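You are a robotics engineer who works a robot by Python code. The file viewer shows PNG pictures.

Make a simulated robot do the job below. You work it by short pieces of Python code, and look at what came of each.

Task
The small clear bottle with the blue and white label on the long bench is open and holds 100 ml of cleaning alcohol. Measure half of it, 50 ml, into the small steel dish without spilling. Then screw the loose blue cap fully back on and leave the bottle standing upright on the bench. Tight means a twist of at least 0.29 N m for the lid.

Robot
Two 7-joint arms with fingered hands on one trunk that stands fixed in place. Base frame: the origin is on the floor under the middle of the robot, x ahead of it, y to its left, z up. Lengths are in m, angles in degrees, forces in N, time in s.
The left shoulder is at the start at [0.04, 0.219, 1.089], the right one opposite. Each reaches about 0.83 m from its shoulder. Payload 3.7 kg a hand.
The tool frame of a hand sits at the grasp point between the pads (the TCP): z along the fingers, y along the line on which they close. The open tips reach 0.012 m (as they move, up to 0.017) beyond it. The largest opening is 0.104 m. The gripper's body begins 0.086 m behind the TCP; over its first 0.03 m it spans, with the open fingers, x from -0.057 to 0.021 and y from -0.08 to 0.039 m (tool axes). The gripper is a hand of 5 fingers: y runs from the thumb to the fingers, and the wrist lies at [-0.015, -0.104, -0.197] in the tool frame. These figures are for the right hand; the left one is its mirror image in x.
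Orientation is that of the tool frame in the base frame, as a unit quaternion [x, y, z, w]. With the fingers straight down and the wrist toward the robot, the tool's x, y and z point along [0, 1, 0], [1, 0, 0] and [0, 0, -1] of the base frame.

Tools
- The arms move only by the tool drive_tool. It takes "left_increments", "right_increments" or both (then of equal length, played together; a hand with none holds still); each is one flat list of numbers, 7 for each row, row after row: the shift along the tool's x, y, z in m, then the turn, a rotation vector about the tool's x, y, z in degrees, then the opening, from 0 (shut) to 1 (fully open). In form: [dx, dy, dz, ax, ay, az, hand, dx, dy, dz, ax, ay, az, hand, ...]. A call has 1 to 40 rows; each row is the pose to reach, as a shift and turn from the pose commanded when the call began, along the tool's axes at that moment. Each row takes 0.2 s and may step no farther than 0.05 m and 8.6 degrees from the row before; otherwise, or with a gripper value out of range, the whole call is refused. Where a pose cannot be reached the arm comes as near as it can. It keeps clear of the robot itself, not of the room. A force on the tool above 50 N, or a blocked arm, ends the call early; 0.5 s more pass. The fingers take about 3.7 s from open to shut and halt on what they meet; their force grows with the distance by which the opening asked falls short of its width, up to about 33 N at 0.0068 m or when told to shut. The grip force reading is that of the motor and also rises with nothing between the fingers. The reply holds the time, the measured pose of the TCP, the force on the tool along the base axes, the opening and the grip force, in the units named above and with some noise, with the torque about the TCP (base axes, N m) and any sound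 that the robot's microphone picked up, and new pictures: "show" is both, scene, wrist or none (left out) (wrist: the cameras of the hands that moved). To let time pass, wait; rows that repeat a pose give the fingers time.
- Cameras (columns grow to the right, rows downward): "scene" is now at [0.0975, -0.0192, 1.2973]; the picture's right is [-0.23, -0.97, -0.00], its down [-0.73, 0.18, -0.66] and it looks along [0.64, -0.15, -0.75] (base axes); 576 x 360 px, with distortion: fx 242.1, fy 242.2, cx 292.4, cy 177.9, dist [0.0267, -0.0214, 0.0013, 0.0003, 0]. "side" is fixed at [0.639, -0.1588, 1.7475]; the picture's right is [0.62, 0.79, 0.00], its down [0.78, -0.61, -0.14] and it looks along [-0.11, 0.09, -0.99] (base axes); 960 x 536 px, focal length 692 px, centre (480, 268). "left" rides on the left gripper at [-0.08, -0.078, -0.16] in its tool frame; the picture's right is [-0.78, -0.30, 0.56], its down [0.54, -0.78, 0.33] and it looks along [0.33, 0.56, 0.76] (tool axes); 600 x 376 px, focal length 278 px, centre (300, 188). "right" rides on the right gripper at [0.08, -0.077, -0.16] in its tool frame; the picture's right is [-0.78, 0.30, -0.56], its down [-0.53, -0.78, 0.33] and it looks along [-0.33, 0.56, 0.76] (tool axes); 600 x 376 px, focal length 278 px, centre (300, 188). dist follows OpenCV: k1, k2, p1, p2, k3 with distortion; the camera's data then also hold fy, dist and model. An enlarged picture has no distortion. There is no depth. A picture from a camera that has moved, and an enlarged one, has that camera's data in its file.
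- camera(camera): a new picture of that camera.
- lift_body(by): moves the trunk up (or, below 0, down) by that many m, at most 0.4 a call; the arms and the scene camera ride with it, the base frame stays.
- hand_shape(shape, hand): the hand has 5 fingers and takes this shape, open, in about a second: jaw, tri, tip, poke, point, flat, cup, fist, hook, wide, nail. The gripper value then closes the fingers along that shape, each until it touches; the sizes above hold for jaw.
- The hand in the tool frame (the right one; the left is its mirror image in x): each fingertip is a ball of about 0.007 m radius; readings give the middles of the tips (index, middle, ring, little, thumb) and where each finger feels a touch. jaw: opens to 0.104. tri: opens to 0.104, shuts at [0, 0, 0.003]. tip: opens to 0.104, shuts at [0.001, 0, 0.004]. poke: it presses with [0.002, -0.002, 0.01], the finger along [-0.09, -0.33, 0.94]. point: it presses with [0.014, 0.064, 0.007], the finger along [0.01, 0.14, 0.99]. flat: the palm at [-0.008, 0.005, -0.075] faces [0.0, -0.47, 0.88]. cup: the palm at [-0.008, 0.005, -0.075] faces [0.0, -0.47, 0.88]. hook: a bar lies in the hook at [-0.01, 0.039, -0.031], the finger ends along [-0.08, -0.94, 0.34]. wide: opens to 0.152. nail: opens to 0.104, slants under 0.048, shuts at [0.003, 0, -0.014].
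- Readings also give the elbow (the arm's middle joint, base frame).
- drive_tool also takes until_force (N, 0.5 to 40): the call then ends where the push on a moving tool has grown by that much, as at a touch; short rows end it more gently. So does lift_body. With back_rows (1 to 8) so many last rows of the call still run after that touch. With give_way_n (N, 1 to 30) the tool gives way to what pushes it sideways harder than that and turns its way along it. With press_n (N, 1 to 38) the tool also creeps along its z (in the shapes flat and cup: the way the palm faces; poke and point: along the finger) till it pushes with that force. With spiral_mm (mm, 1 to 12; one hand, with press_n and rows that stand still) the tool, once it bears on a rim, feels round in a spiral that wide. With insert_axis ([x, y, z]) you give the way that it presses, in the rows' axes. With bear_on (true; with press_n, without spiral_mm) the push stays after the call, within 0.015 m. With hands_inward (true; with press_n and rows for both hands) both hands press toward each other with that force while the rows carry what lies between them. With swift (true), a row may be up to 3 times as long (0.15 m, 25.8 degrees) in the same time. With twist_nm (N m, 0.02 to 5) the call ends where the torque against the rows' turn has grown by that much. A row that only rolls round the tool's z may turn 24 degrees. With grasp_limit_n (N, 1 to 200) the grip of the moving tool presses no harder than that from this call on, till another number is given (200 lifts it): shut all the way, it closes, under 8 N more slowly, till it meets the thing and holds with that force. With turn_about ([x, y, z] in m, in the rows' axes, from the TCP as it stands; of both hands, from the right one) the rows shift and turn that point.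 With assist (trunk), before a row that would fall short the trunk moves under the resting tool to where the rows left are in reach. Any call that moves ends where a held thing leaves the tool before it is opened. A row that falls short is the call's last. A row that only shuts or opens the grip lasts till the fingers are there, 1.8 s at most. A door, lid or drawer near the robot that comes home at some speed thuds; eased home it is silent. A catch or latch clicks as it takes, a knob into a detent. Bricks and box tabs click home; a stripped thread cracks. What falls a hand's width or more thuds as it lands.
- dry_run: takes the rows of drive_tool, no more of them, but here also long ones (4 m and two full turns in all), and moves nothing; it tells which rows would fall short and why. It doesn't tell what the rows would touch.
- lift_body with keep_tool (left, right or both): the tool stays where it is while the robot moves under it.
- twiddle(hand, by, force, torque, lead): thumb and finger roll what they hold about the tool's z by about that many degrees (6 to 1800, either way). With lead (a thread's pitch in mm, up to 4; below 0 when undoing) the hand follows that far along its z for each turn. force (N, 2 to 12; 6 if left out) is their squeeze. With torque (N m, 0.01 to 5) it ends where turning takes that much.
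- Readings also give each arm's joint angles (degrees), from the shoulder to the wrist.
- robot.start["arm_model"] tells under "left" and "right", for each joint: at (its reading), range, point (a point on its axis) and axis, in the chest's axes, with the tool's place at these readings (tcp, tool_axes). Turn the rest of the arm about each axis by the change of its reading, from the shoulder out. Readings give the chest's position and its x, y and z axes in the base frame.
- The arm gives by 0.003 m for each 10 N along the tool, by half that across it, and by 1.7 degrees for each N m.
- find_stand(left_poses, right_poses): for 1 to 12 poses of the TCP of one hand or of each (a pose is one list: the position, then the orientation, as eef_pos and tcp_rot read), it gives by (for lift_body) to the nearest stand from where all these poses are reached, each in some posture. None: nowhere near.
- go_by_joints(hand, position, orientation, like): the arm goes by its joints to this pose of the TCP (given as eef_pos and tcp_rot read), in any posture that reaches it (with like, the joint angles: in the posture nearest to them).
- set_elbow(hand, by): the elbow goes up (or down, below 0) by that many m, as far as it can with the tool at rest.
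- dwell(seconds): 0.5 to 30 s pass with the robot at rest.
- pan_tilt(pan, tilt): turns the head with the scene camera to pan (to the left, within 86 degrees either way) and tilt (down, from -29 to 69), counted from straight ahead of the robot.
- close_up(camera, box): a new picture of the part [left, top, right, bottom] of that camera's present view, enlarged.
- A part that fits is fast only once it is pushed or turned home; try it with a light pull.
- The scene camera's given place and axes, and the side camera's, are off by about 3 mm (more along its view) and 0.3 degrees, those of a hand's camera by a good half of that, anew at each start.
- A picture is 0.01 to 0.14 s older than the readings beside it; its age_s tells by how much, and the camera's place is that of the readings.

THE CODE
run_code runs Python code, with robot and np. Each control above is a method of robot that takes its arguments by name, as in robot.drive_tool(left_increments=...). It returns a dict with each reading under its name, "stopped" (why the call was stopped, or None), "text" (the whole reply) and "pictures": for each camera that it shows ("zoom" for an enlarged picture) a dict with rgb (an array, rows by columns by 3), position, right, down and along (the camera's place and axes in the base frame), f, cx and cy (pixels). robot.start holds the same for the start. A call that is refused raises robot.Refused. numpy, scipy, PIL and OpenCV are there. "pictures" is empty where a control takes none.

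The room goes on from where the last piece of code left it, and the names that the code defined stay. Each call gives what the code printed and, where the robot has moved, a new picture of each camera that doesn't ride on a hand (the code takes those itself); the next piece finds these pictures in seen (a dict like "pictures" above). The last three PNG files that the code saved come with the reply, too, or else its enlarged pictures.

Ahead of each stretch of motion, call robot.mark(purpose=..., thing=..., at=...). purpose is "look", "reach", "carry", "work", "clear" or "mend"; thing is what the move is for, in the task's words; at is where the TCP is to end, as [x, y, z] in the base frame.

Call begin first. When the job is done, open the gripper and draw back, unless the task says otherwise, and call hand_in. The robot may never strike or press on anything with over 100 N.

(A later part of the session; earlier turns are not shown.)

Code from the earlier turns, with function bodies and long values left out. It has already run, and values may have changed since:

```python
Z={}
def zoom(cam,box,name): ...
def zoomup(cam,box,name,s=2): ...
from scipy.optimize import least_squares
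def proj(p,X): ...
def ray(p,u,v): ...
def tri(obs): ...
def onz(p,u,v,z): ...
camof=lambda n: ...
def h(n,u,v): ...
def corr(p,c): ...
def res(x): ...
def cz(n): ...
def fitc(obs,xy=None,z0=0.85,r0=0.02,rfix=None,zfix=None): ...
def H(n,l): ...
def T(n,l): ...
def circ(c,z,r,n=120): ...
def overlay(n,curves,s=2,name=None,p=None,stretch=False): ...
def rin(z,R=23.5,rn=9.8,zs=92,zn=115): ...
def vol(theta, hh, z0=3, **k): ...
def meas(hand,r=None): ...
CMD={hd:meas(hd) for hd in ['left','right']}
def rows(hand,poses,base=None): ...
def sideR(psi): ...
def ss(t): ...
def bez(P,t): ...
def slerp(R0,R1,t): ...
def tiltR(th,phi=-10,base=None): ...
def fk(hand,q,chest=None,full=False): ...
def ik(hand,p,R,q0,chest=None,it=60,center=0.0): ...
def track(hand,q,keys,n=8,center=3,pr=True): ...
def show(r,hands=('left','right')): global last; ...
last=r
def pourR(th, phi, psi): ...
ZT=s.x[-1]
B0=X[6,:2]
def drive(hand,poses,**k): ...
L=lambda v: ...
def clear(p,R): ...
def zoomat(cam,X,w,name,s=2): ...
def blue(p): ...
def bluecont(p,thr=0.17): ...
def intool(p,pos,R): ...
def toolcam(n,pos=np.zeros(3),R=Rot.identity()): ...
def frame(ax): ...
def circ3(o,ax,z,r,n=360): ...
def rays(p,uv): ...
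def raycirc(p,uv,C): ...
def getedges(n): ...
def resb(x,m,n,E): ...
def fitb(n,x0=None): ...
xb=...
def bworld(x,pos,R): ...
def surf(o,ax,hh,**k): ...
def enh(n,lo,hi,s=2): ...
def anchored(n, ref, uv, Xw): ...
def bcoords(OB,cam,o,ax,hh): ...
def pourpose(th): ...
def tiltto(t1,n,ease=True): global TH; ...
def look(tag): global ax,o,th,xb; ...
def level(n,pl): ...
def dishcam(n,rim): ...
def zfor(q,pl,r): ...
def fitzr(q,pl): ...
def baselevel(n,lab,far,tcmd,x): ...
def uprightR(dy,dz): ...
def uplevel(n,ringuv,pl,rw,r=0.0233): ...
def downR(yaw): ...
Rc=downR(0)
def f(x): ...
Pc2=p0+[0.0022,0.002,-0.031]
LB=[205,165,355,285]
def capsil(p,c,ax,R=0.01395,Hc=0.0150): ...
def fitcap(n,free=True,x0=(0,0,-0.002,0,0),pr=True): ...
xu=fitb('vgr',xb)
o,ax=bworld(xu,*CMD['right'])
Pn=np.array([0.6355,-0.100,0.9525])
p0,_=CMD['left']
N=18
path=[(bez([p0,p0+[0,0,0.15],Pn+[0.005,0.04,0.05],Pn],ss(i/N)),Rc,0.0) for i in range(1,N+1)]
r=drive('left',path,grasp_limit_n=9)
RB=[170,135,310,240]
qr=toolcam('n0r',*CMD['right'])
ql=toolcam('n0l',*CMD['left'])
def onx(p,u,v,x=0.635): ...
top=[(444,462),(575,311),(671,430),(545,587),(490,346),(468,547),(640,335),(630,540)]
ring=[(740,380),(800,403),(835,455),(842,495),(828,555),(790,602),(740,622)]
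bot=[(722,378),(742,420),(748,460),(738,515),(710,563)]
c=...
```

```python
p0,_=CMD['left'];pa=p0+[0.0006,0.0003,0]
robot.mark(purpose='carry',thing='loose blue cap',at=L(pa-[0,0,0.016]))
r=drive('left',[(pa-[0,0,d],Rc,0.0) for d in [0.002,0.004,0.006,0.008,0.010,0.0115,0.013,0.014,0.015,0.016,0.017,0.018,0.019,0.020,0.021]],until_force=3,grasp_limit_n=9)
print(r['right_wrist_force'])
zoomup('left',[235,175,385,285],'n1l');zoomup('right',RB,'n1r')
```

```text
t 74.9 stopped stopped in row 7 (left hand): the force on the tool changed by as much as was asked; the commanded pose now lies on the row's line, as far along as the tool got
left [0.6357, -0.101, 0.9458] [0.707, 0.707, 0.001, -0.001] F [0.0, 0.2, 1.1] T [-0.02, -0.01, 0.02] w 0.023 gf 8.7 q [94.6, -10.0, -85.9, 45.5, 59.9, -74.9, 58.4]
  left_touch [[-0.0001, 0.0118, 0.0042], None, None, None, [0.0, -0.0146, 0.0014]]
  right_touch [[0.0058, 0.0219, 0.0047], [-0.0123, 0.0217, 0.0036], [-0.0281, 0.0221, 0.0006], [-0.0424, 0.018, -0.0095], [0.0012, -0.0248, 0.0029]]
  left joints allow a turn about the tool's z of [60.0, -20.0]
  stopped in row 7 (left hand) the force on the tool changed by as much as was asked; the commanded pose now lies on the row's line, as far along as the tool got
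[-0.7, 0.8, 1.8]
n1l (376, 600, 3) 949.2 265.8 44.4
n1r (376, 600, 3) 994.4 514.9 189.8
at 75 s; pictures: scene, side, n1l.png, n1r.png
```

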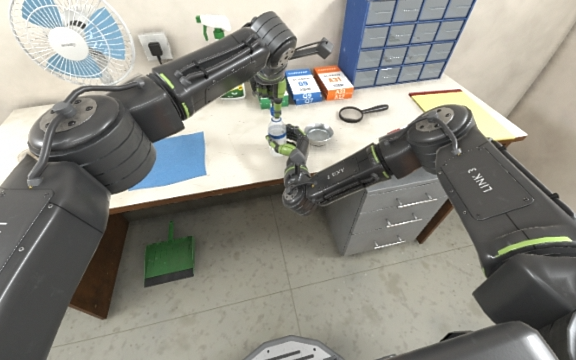

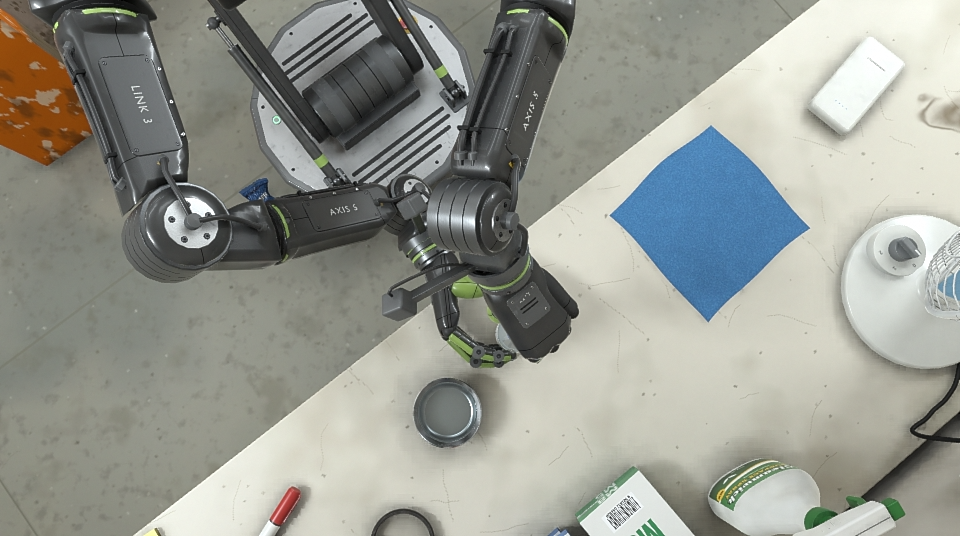

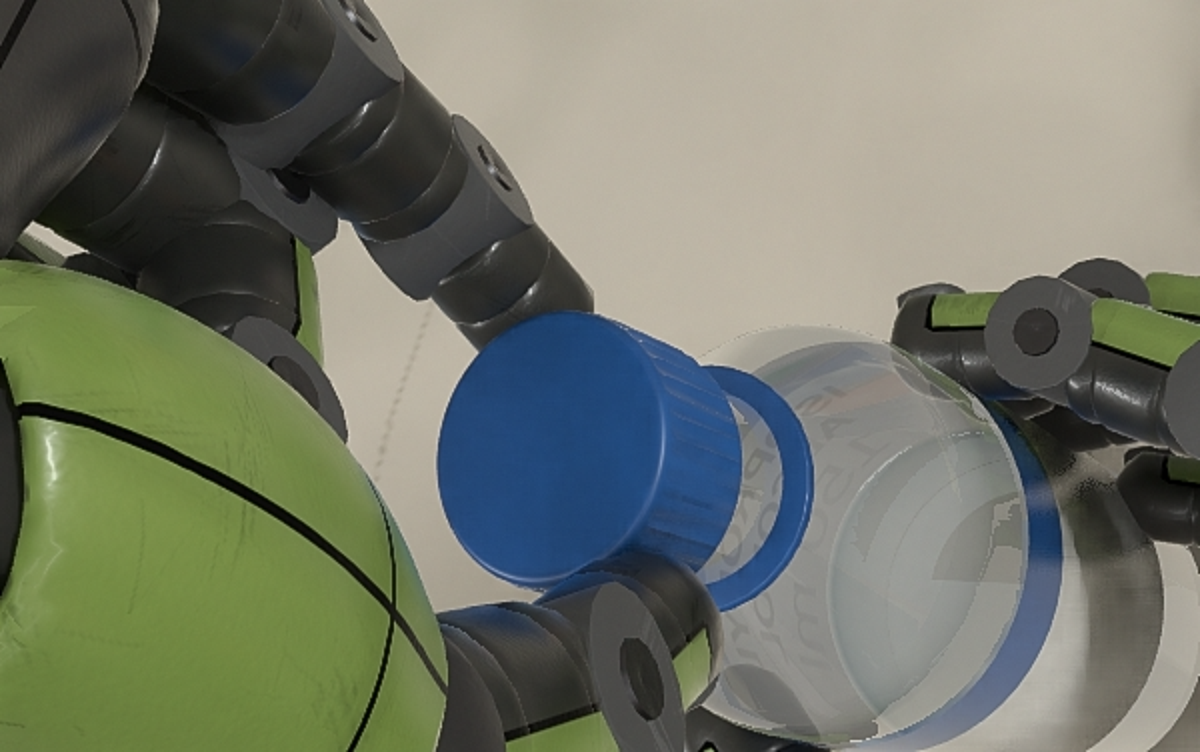

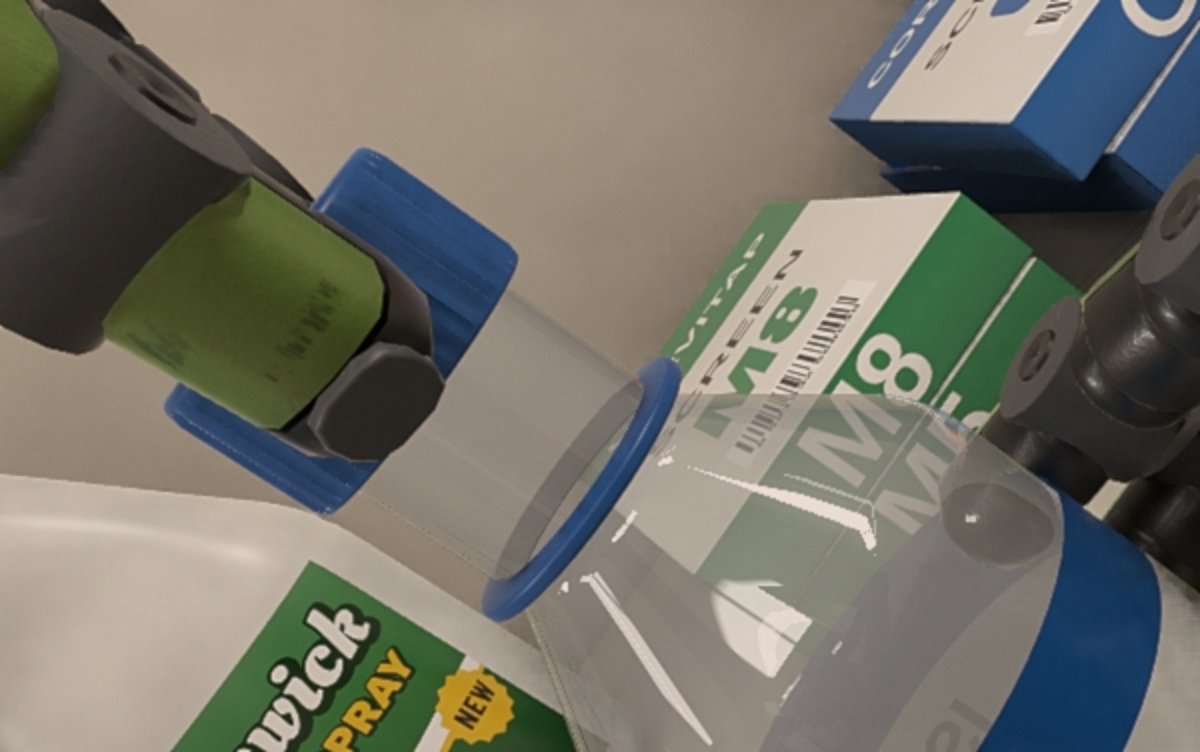

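```python
qr=toolcam('n1r',*CMD['right']);ql=toolcam('n1l',*CMD['left'])
for nm,pp in [('cap top',[(363,145),(161,412)]),('cap bot',[(520,256),(326,516)]),('neck',[(508,290),(362,495)]),('ring',[(673,360),(490,619)])]:
    a,b=[onx(qr,*x) for x in pp];print(nm,((a+b)/2*1000).round(1),'w',round(np.linalg.norm(a-b)*1000,1),'roll',round(np.degrees(np.arctan2((b-a)[2],(b-a)[1])),1))
zoomup('left',[272,200,372,263],'n2l')
zoomup('scene',[235,85,321,139],'n1s')
print(last['text'])
```

```text
cap top [ 635.  -102.8  947.1] w 27.8 roll 0.3
cap bot [ 635.  -102.7  931.2] w 27.7 roll 0.6
neck [ 635.  -102.7  930.1] w 21.6 roll -0.7
ring [ 635.  -102.8  914.7] w 28.0 roll -0.3
n2l (376, 600, 3) 1657.3 168.7 -71.6
n1s (358, 576, 3) 1610.9 383.3 616.7
time: 74.9
left_eef_pos: [0.6357, -0.101, 0.9458]
left_tcp_rot: [0.707, 0.707, 0.001, -0.001]
left_wrist_force: [0.0, 0.2, 1.1]
left_wrist_torque: [-0.02, -0.01, 0.02]
left_grip_width: 0.023
left_gripper_force: 8.7
left_shape: tip
left_fingertips: [[-0.0001, 0.0169, 0.0039], [0.0084, -0.003, -0.0577], [0.0252, -0.005, -0.0659], [0.0367, -0.0052, -0.0695], [0.0002, -0.0202, 0.0021]]
left_touch: [[-0.0001, 0.0118, 0.0042], -, -, -, [0.0, -0.0146, 0.0014]]
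left_joint angles: [94.6, -10.0, -85.9, 45.5, 59.9, -74.9, 58.4]
left_elbow: [0.3483, 0.1456, 1.1154]
right_eef_pos: [0.6344, -0.1032, 0.8694]
right_tcp_rot: [0.687, 0.198, 0.679, -0.169]
right_wrist_force: [-0.7, 0.8, 1.8]
right_wrist_torque: [-0.07, -0.08, 0.0]
right_grip_width: 0.0367
right_gripper_force: 25.1
right_shape: jaw
right_fingertips: [[0.0057, 0.0271, 0.0045], [-0.0119, 0.0265, 0.0049], [-0.0285, 0.0271, 0.0004], [-0.0423, 0.0234, -0.013], [0.0013, -0.0301, 0.0033]]
right_touch: [[0.0058, 0.0219, 0.0047], [-0.0123, 0.0217, 0.0036], [-0.0281, 0.0221, 0.0006], [-0.0424, 0.018, -0.0095], [0.0012, -0.0248, 0.0029]]
right_joint angles: [83.6, 22.1, -127.5, 92.6, -14.6, -84.8, -143.0]
right_elbow: [0.3363, -0.3249, 1.0425]
left joints allow a turn about the tool's z of: [60.0, -20.0]
trunk travel left (down, up): [-0.327, 0.145]
chest position: [0.0016, -0.0013, 1.0889]
chest axes: [[1.0, -0.0001, -0.0022], [0.0001, 1.0, 0.0011], [0.0022, -0.0011, 1.0]]
head pan, tilt: [-13.5, 48.7]
stopped in row 7 (left hand): the force on the tool changed by as much as was asked; the commanded pose now lies on the row's line, as far along as the tool got
at 75 s; pictures: n2l.png, n1s.png
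```

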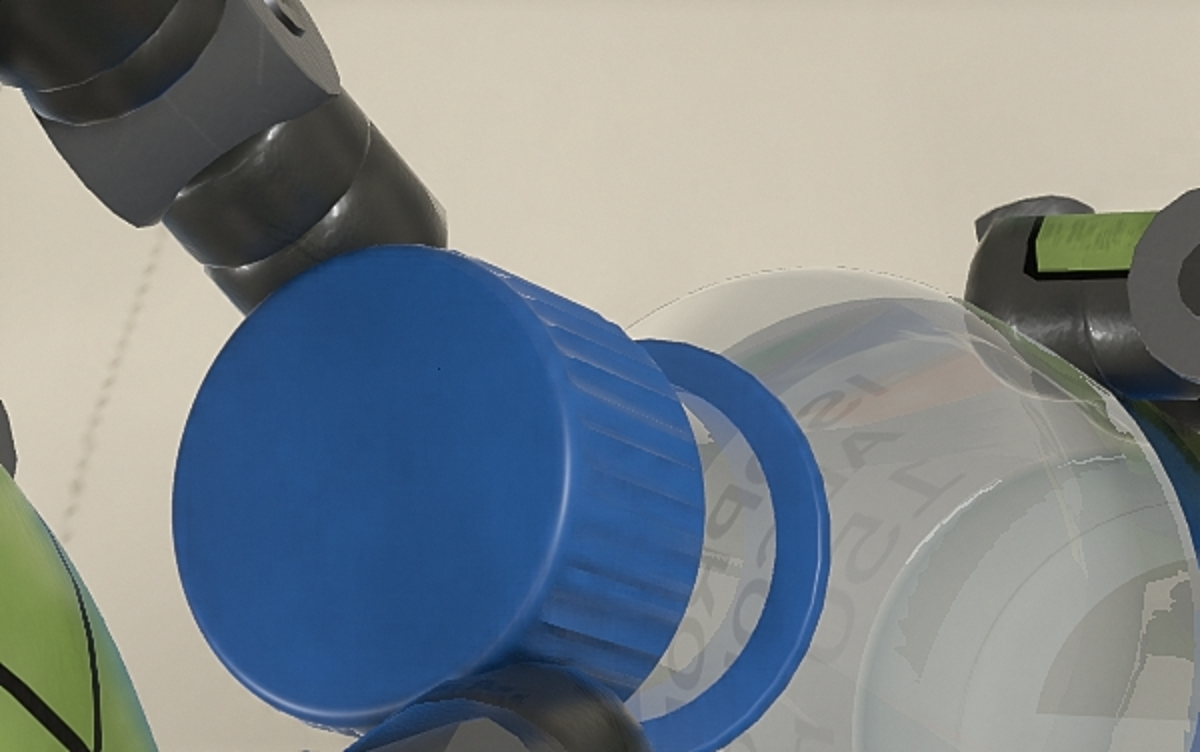

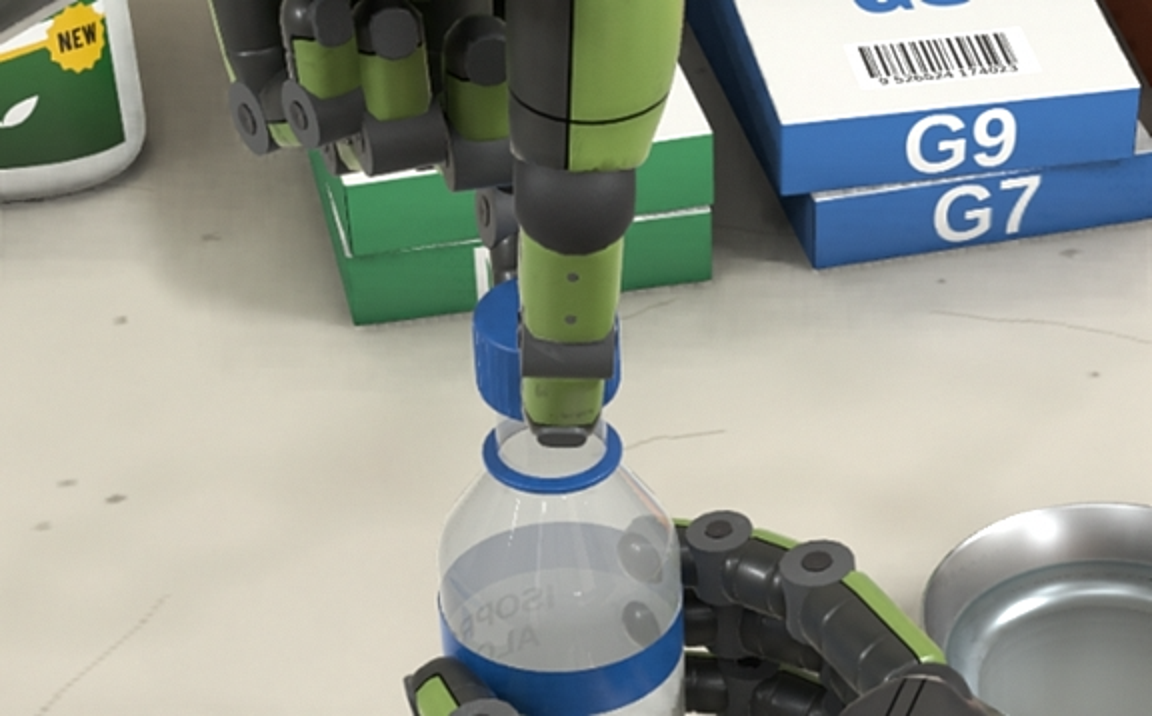

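```python
ql=toolcam('n2l',*CMD['left'])
top=[(172,505),(190,395),(245,313),(320,262),(410,244),(490,273),(550,360),(568,470),(548,580),(490,660),(340,716),(240,677),(190,595)]
ring=[(650,339),(720,355),(780,400),(818,470),(830,540),(815,630),(770,705),(715,748)]
bot=[(620,326),(670,380),(698,450),(705,510),(693,590),(660,665),(630,697)]
for nm,pl,zz in [('top',top,0.9471-0.0006),('bot',bot,0.9312+0.0003),('ring',ring,0.9147)]:
    P=np.array([onz(ql,u/2,v/2,zz+0.0015)[:2] for u,v in pl]);rr={'top':0.0137,'bot':0.0139,'ring':0.014}[nm]
    c=least_squares(lambda x:np.linalg.norm(P-x[:2],axis=1)-rr,[0.635,-0.1],x_scale=1e-3);print(nm,zz,(c.x*1000).round(2),(c.fun*1000).round(1))
    c=least_squares(lambda x:np.linalg.norm(P-x[:2],axis=1)-x[2],[0.635,-0.1,0.014],x_scale=1e-3);print('   free',(c.x*1000).round(2))
```

```text
top 0.9465 [636.32 -99.86] [ 0.   0.4  0.2 -0.1 -0.   0.  -0.2 -0.1  0.4  0.3 -0.2 -0.  -0.2]
   free [636.32 -99.86  13.74]
bot 0.9315 [ 636.03 -100.04] [ 0.1  0.  -0.1 -0.1 -0.   0.2 -0. ]
   free [636.18 -99.67  14.24]
ring 0.9147 [ 637.24 -100.21] [ 0.1 -0.1 -0.  -0.   0.   0.1  0.  -0.1]
   free [ 637.23 -100.25   13.97]
at 75 s; pictures: none, as the robot has not moved
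```

```python
CMD['left']=(np.r_[pa[:2],0.9455],Rc);p0=CMD['left'][0];pb=p0+[0.0011,0,0]
r=drive('left',[(pb+[0,0,0.0003],Rc,0.0)]+[(pb-[0,0,d],Rc,0.0) for d in [0.0003,0.001,0.002,0.003,0.004,0.005,0.006,0.007,0.008,0.009,0.010,0.011,0.012,0.013,0.014]],until_force=4,grasp_limit_n=9)
print(r['right_wrist_force'])
zoomup('left',[272,200,372,263],'n3l');zoomup('right',RB,'n3r')
```

```text
t 78.5 stopped stopped in row 15 (left hand): the force on the tool changed by as much as was asked; the commanded pose now lies on the row's line, as far along as the tool got
left [0.6378, -0.1009, 0.9362] [0.707, 0.707, 0.001, -0.001] F [-1.6, 0.1, 1.1] T [-0.01, -0.06, -0.01] w 0.0202 gf 9.2 q [93.7, -10.1, -86.1, 45.2, 59.2, -74.2, 58.5]
  left_touch [[0.0006, 0.0122, 0.0036], None, None, None, [0.0, -0.0146, 0.0014]]
  right_touch [[0.0062, 0.0232, 0.004], [-0.0119, 0.0214, 0.0037], [-0.0266, 0.0215, 0.0], [-0.0417, 0.0181, -0.0096], [0.0014, -0.0252, 0.0025]]
  left joints allow a turn about the tool's z of [60.0, -20.0]
  stopped in row 15 (left hand) the force on the tool changed by as much as was asked; the commanded pose now lies on the row's line, as far along as the tool got
[0.3, -0.6, 3.1]
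n3l (376, 600, 3) 1657.3 168.7 -71.6
n3r (376, 600, 3) 994.4 514.9 189.8
at 78 s; pictures: scene, side, n3l.png, n3r.png
```

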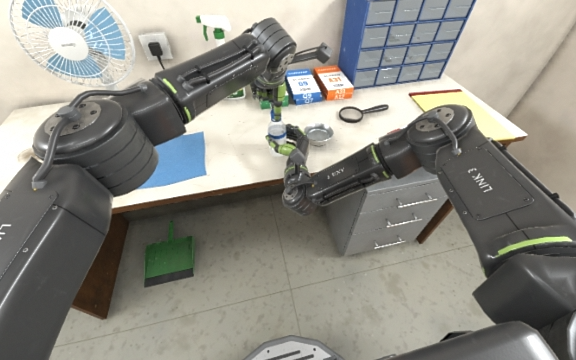

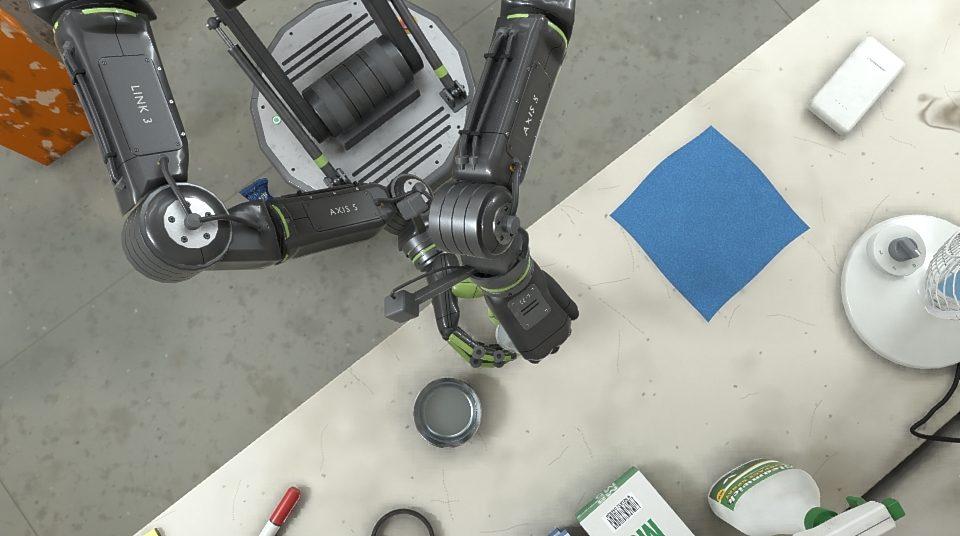

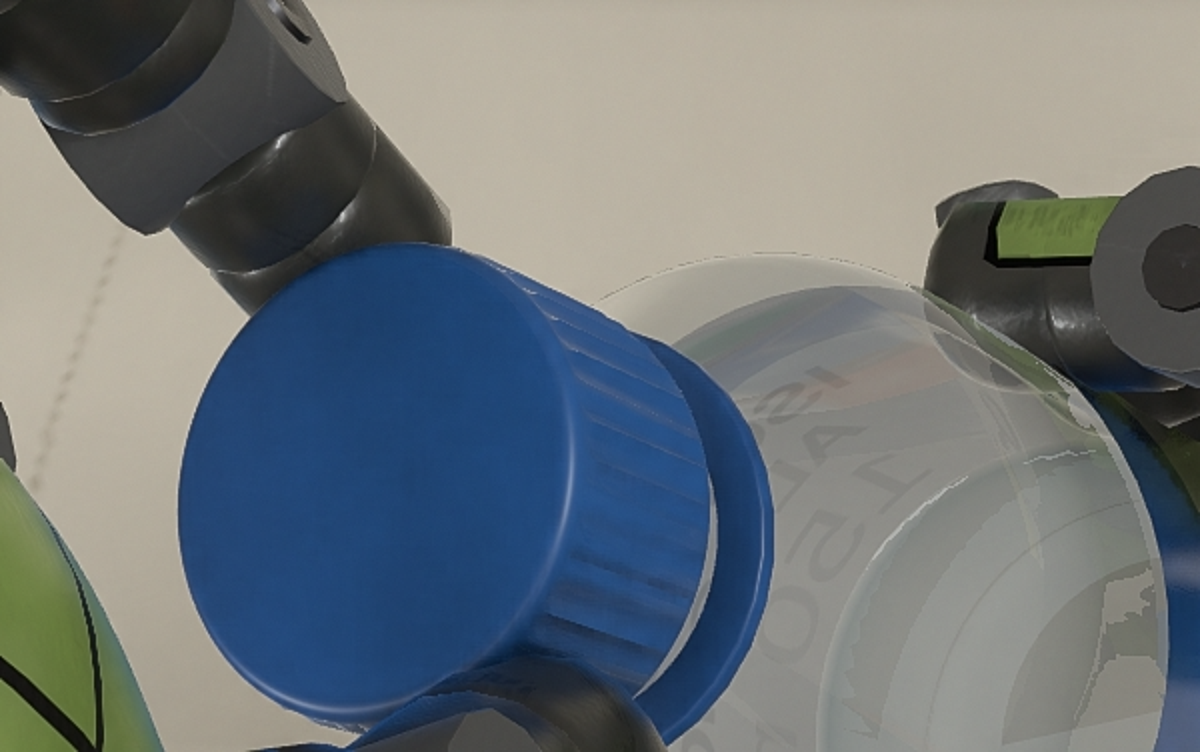

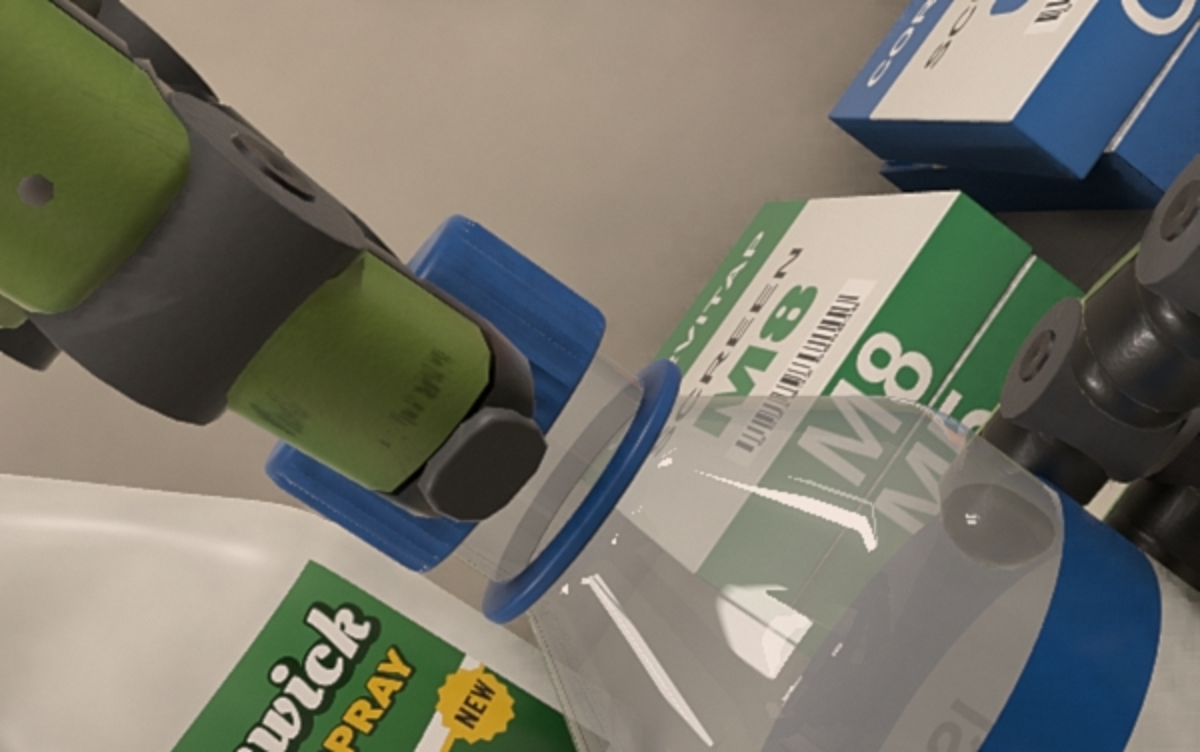

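```python
qr=toolcam('n3r',*CMD['right'])
def capz(pp):
    for nm,p_ in pp:
        a,b=[onx(qr,*x) for x in p_];print(nm,((a+b)/2*1000).round(1),'w',round(np.linalg.norm(a-b)*1000,1),'roll',round(np.degrees(np.arctan2((b-a)[2],(b-a)[1])),1))
capz([('cap top',[(460,212),(263,474)]),('cap bot',[(607,318),(421,573)]),('ring',[(674,361),(490,621)])])
robot.mark(purpose='work',thing='blue cap',at=[0.637,-0.101,0.932])
r=robot.twiddle(hand='left',by=180,force=7,torque=0.12,lead=2.7);print(r['text']);last=r
zoomup('left',[272,200,372,263],'n4l');zoomup('right',RB,'n4r')
```

```text
cap top [ 635.  -102.8  937.5] w 27.7 roll 0.5
cap bot [ 635.  -102.7  921.9] w 27.5 roll 0.3
ring [ 635.  -102.7  914.6] w 28.1 roll -0.3
time: 91.2
left_eef_pos: [0.6362, -0.1018, 0.9339]
left_tcp_rot: [0.706, 0.708, 0.001, -0.001]
left_wrist_force: [-0.3, -0.2, -0.2]
left_wrist_torque: [-0.01, -0.02, -0.02]
left_grip_width: 0.032
left_gripper_force: 0.1
left_shape: tip
left_fingertips: [[-0.0014, 0.0209, 0.0043], [0.0084, -0.0027, -0.051], [0.025, -0.006, -0.0591], [0.0368, -0.0065, -0.0641], [0.0007, -0.0243, 0.0028]]
left_joint angles: [93.6, -10.0, -86.1, 45.5, 59.1, -74.2, 58.7]
left_elbow: [0.3475, 0.1438, 1.1101]
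right_eef_pos: [0.6348, -0.1021, 0.8691]
right_tcp_rot: [0.687, 0.198, 0.678, -0.17]
right_wrist_force: [-0.2, -0.1, 1.4]
right_wrist_torque: [0.03, 0.01, 0.03]
right_grip_width: 0.0364
right_gripper_force: 24.8
right_shape: jaw
right_fingertips: [[0.0057, 0.0257, 0.0034], [-0.0119, 0.0259, 0.0033], [-0.0277, 0.0259, 0.0014], [-0.0433, 0.023, -0.0125], [0.0013, -0.0301, 0.0033]]
right_touch: [[0.0058, 0.0222, 0.0029], [-0.01, 0.0225, 0.0038], [-0.0287, 0.0218, 0.0002], [-0.0423, 0.0176, -0.0097], [0.0009, -0.0262, 0.0032]]
right_joint angles: [83.7, 22.2, -127.4, 92.8, -14.5, -84.8, -143.0]
right_elbow: [0.3363, -0.3249, 1.0425]
trunk travel left (down, up): [-0.327, 0.145]
chest position: [0.0021, -0.0013, 1.0889]
chest axes: [[1.0, 0.0, -0.0028], [0.0, 1.0, 0.0011], [0.0028, -0.0011, 1.0]]
head pan, tilt: [-13.5, 48.7]
fingers rolled: 179.0
strokes: 6
n4l (376, 600, 3) 1657.3 168.7 -71.6
n4r (376, 600, 3) 994.4 514.9 189.8
at 91 s; pictures: scene, side, n4l.png, n4r.png
```

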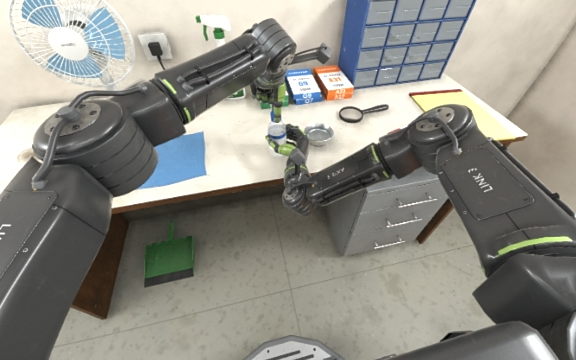

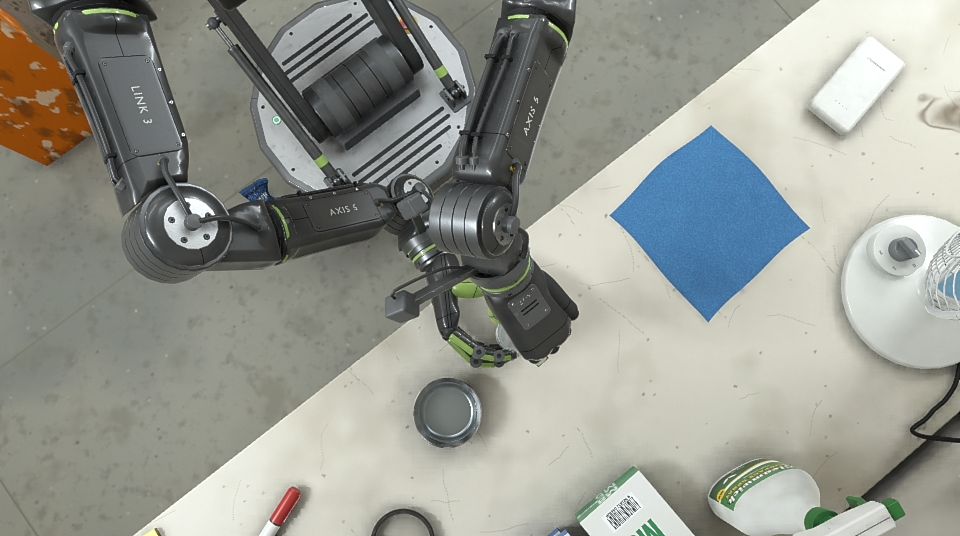

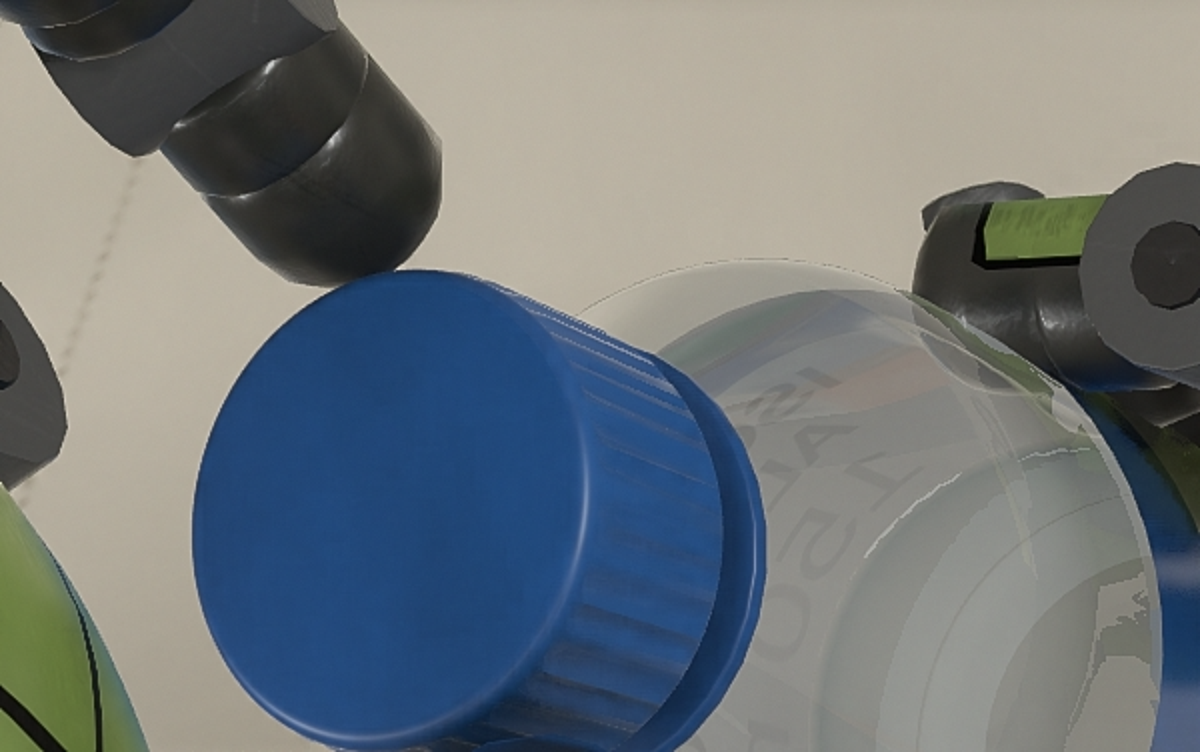

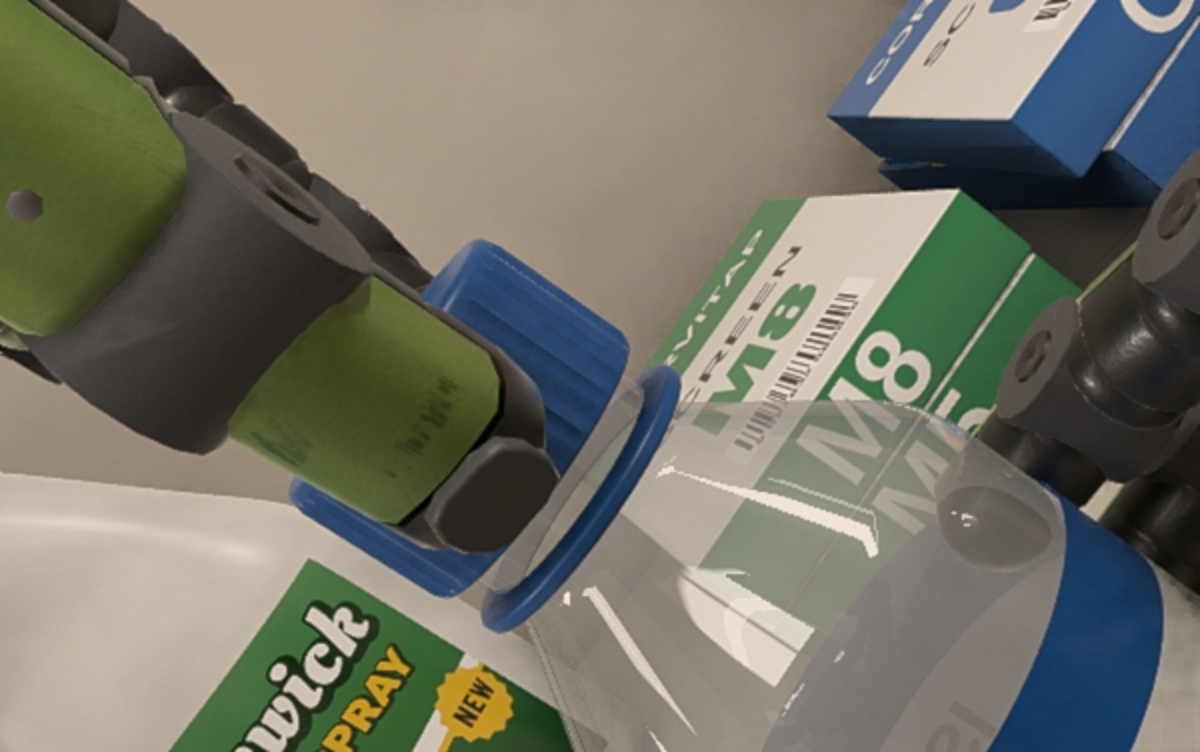

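```python
capz([('cap top',[(480,236),(287,500)]),('cap bot',[(630,343),(447,600)]),('ring',[(674,367),(489,630)])])
r=robot.twiddle(hand='left',by=540,force=9,torque=0.42,lead=3.0);print(r['text']);last=r
zoomup('left',[272,200,372,263],'n5l');zoomup('right',RB,'n5r')
```

```text
cap top [ 635.  -102.1  934.8] w 27.8 roll -0.1
cap bot [ 635.  -102.   918.8] w 27.6 roll -0.2
ring [ 635.  -102.1  914.3] w 28.4 roll -0.4
time: 149.3
left_eef_pos: [0.6379, -0.099, 0.9333]
left_tcp_rot: [0.901, 0.435, 0.002, -0.002]
left_wrist_force: [-0.1, 0.4, -0.4]
left_mean force: [-0.06, 0.57, 0.15]
left_wrist_torque: [-0.01, 0.02, 0.02]
left_grip_width: 0.0314
left_gripper_force: 0.0
left_shape: tip
left_fingertips: [[0.0004, 0.0218, 0.0034], [0.0089, -0.0028, -0.0531], [0.0255, -0.0055, -0.0604], [0.037, -0.0085, -0.0659], [-0.0011, -0.0231, 0.0025]]
left_joint angles: [84.7, -4.7, -65.3, 46.6, 62.2, -67.5, 9.4]
left_elbow: [0.3531, 0.176, 1.07]
right_eef_pos: [0.6349, -0.1019, 0.8688]
right_tcp_rot: [0.687, 0.198, 0.678, -0.17]
right_wrist_force: [0.0, -0.2, -0.2]
right_mean force: [0.45, -0.53, -0.72]
right_wrist_torque: [0.0, 0.02, 0.0]
right_grip_width: 0.0353
right_gripper_force: 24.9
right_shape: jaw
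right_fingertips: [[0.0069, 0.0269, 0.003], [-0.0119, 0.0259, 0.0033], [-0.0277, 0.0259, 0.0014], [-0.0419, 0.0229, -0.0123], [0.0022, -0.0314, 0.0025]]
right_touch: [[0.0075, 0.0219, 0.0037], [-0.0108, 0.0208, 0.0042], [-0.0276, 0.0207, 0.0001], [-0.0413, 0.0183, -0.0088], [0.0019, -0.0253, 0.0028]]
right_joint angles: [83.7, 22.2, -127.5, 92.8, -14.6, -84.8, -143.0]
right_elbow: [0.3363, -0.3249, 1.0425]
trunk travel left (down, up): [-0.327, 0.145]
chest position: [0.0034, -0.0014, 1.0899]
chest axes: [[1.0, 0.0, -0.0031], [0.0, 1.0, 0.0009], [0.0031, -0.0009, 1.0]]
head pan, tilt: [-13.5, 48.7]
fingers rolled: 404.0
strokes: 14
n5l (376, 600, 3) 1657.3 168.7 -71.6
n5r (376, 600, 3) 994.4 514.9 189.8
at 149 s; pictures: scene, side, n5l.png, n5r.png
```

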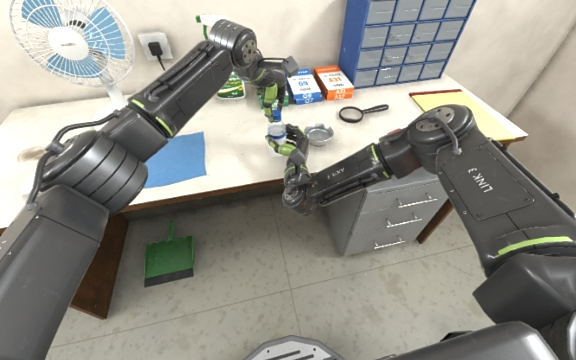

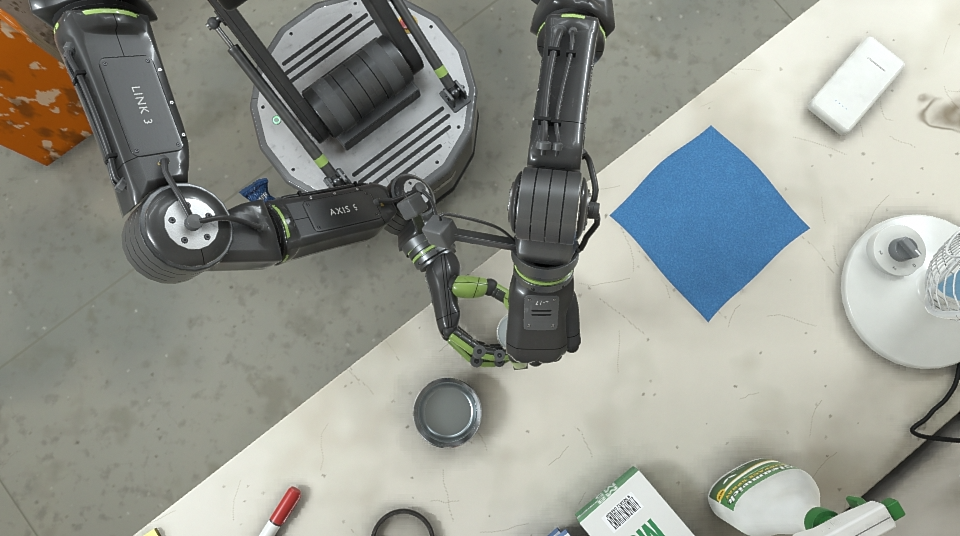

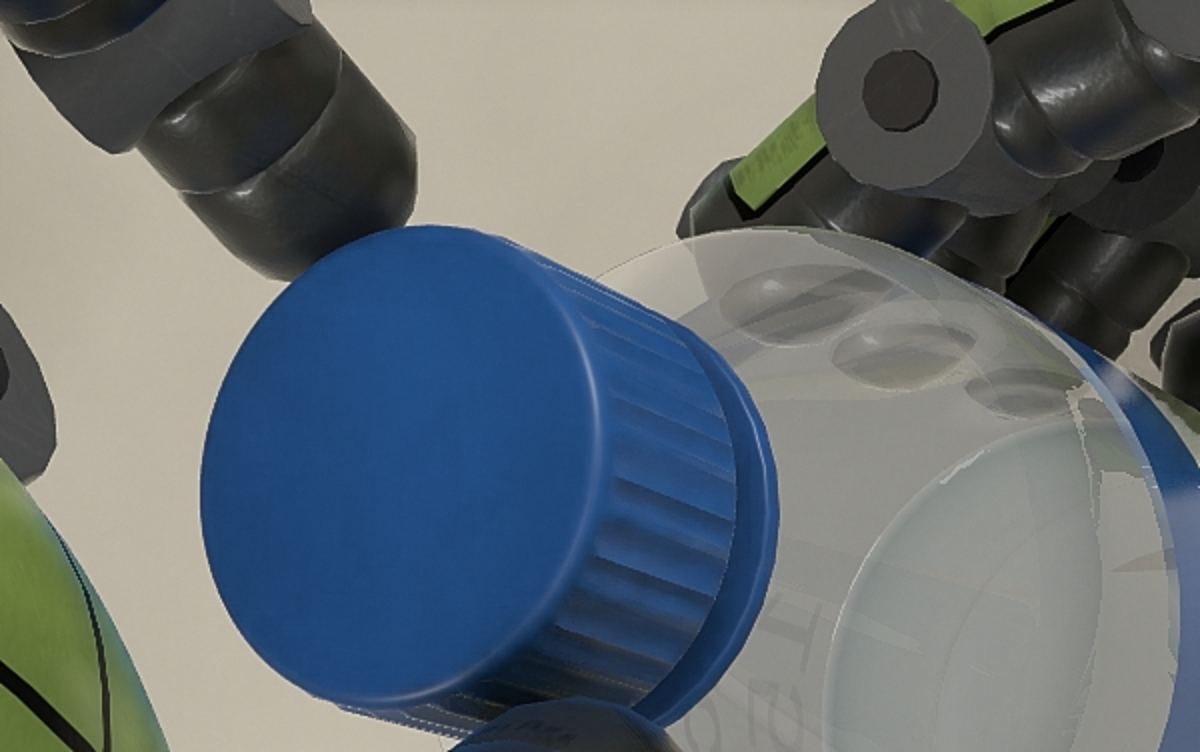

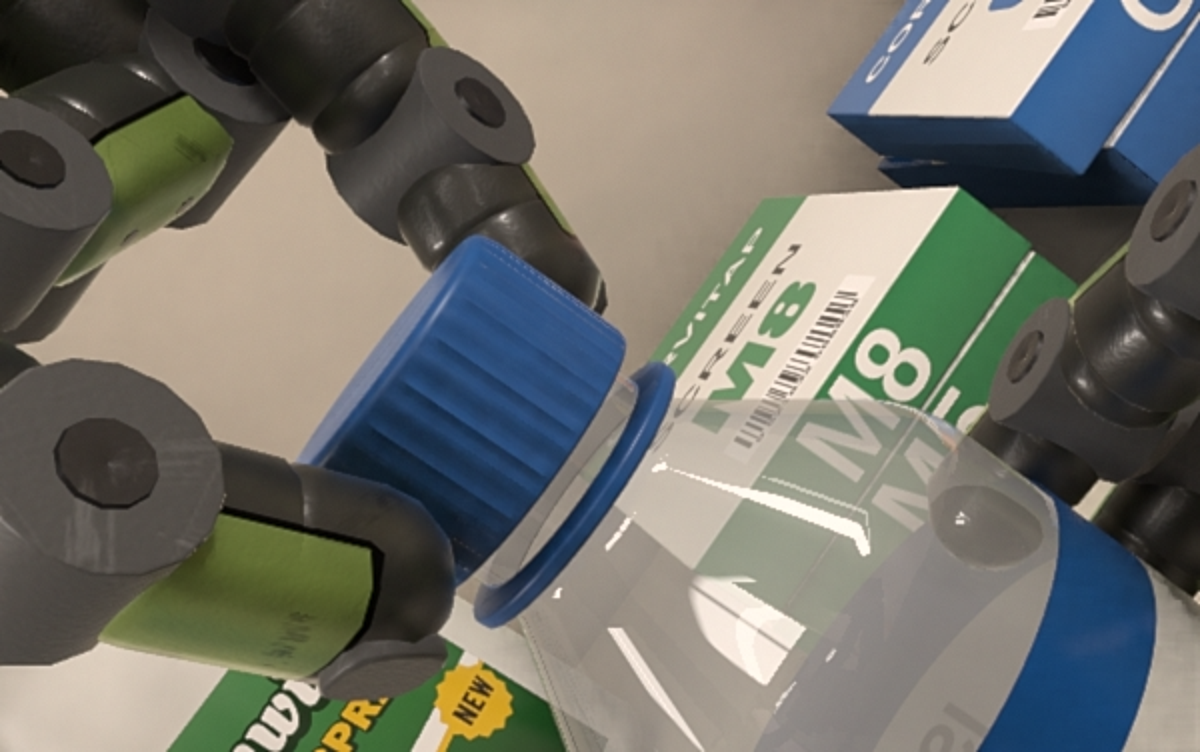

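```python
print(r['stopped'],{k:v for k,v in r.items() if k not in robot.start})
zoomup('right',[205,160,345,265],'wgr')
zoomup('scene',[235,95,321,149],'w0s')
capz([('cap top',[(477,233),(284,497)]),('cap bot',[(627,341),(444,598)]),('ring',[(667,364),(483,626)])])
```

```text
None {'left_mean force': [-0.06, 0.57, 0.15], 'right_mean force': [0.45, -0.53, -0.72], 'right_touch': [[0.0075, 0.0219, 0.0037], [-0.0108, 0.0208, 0.0042], [-0.0276, 0.0207, 0.0001], [-0.0413, 0.0183, -0.0088], [0.0019, -0.0253, 0.0028]], 'fingers rolled': 404.0, 'strokes': 14}
wgr (376, 600, 3) 994.4 389.5 100.3
w0s (358, 576, 3) 1610.9 383.3 550.4
cap top [ 635.  -102.2  935.2] w 27.8 roll -0.1
cap bot [ 635.  -102.   919.1] w 27.6 roll -0.3
ring [ 635.  -102.   914.9] w 28.2 roll -0.5
at 149 s; pictures: wgr.png, w0s.png
```

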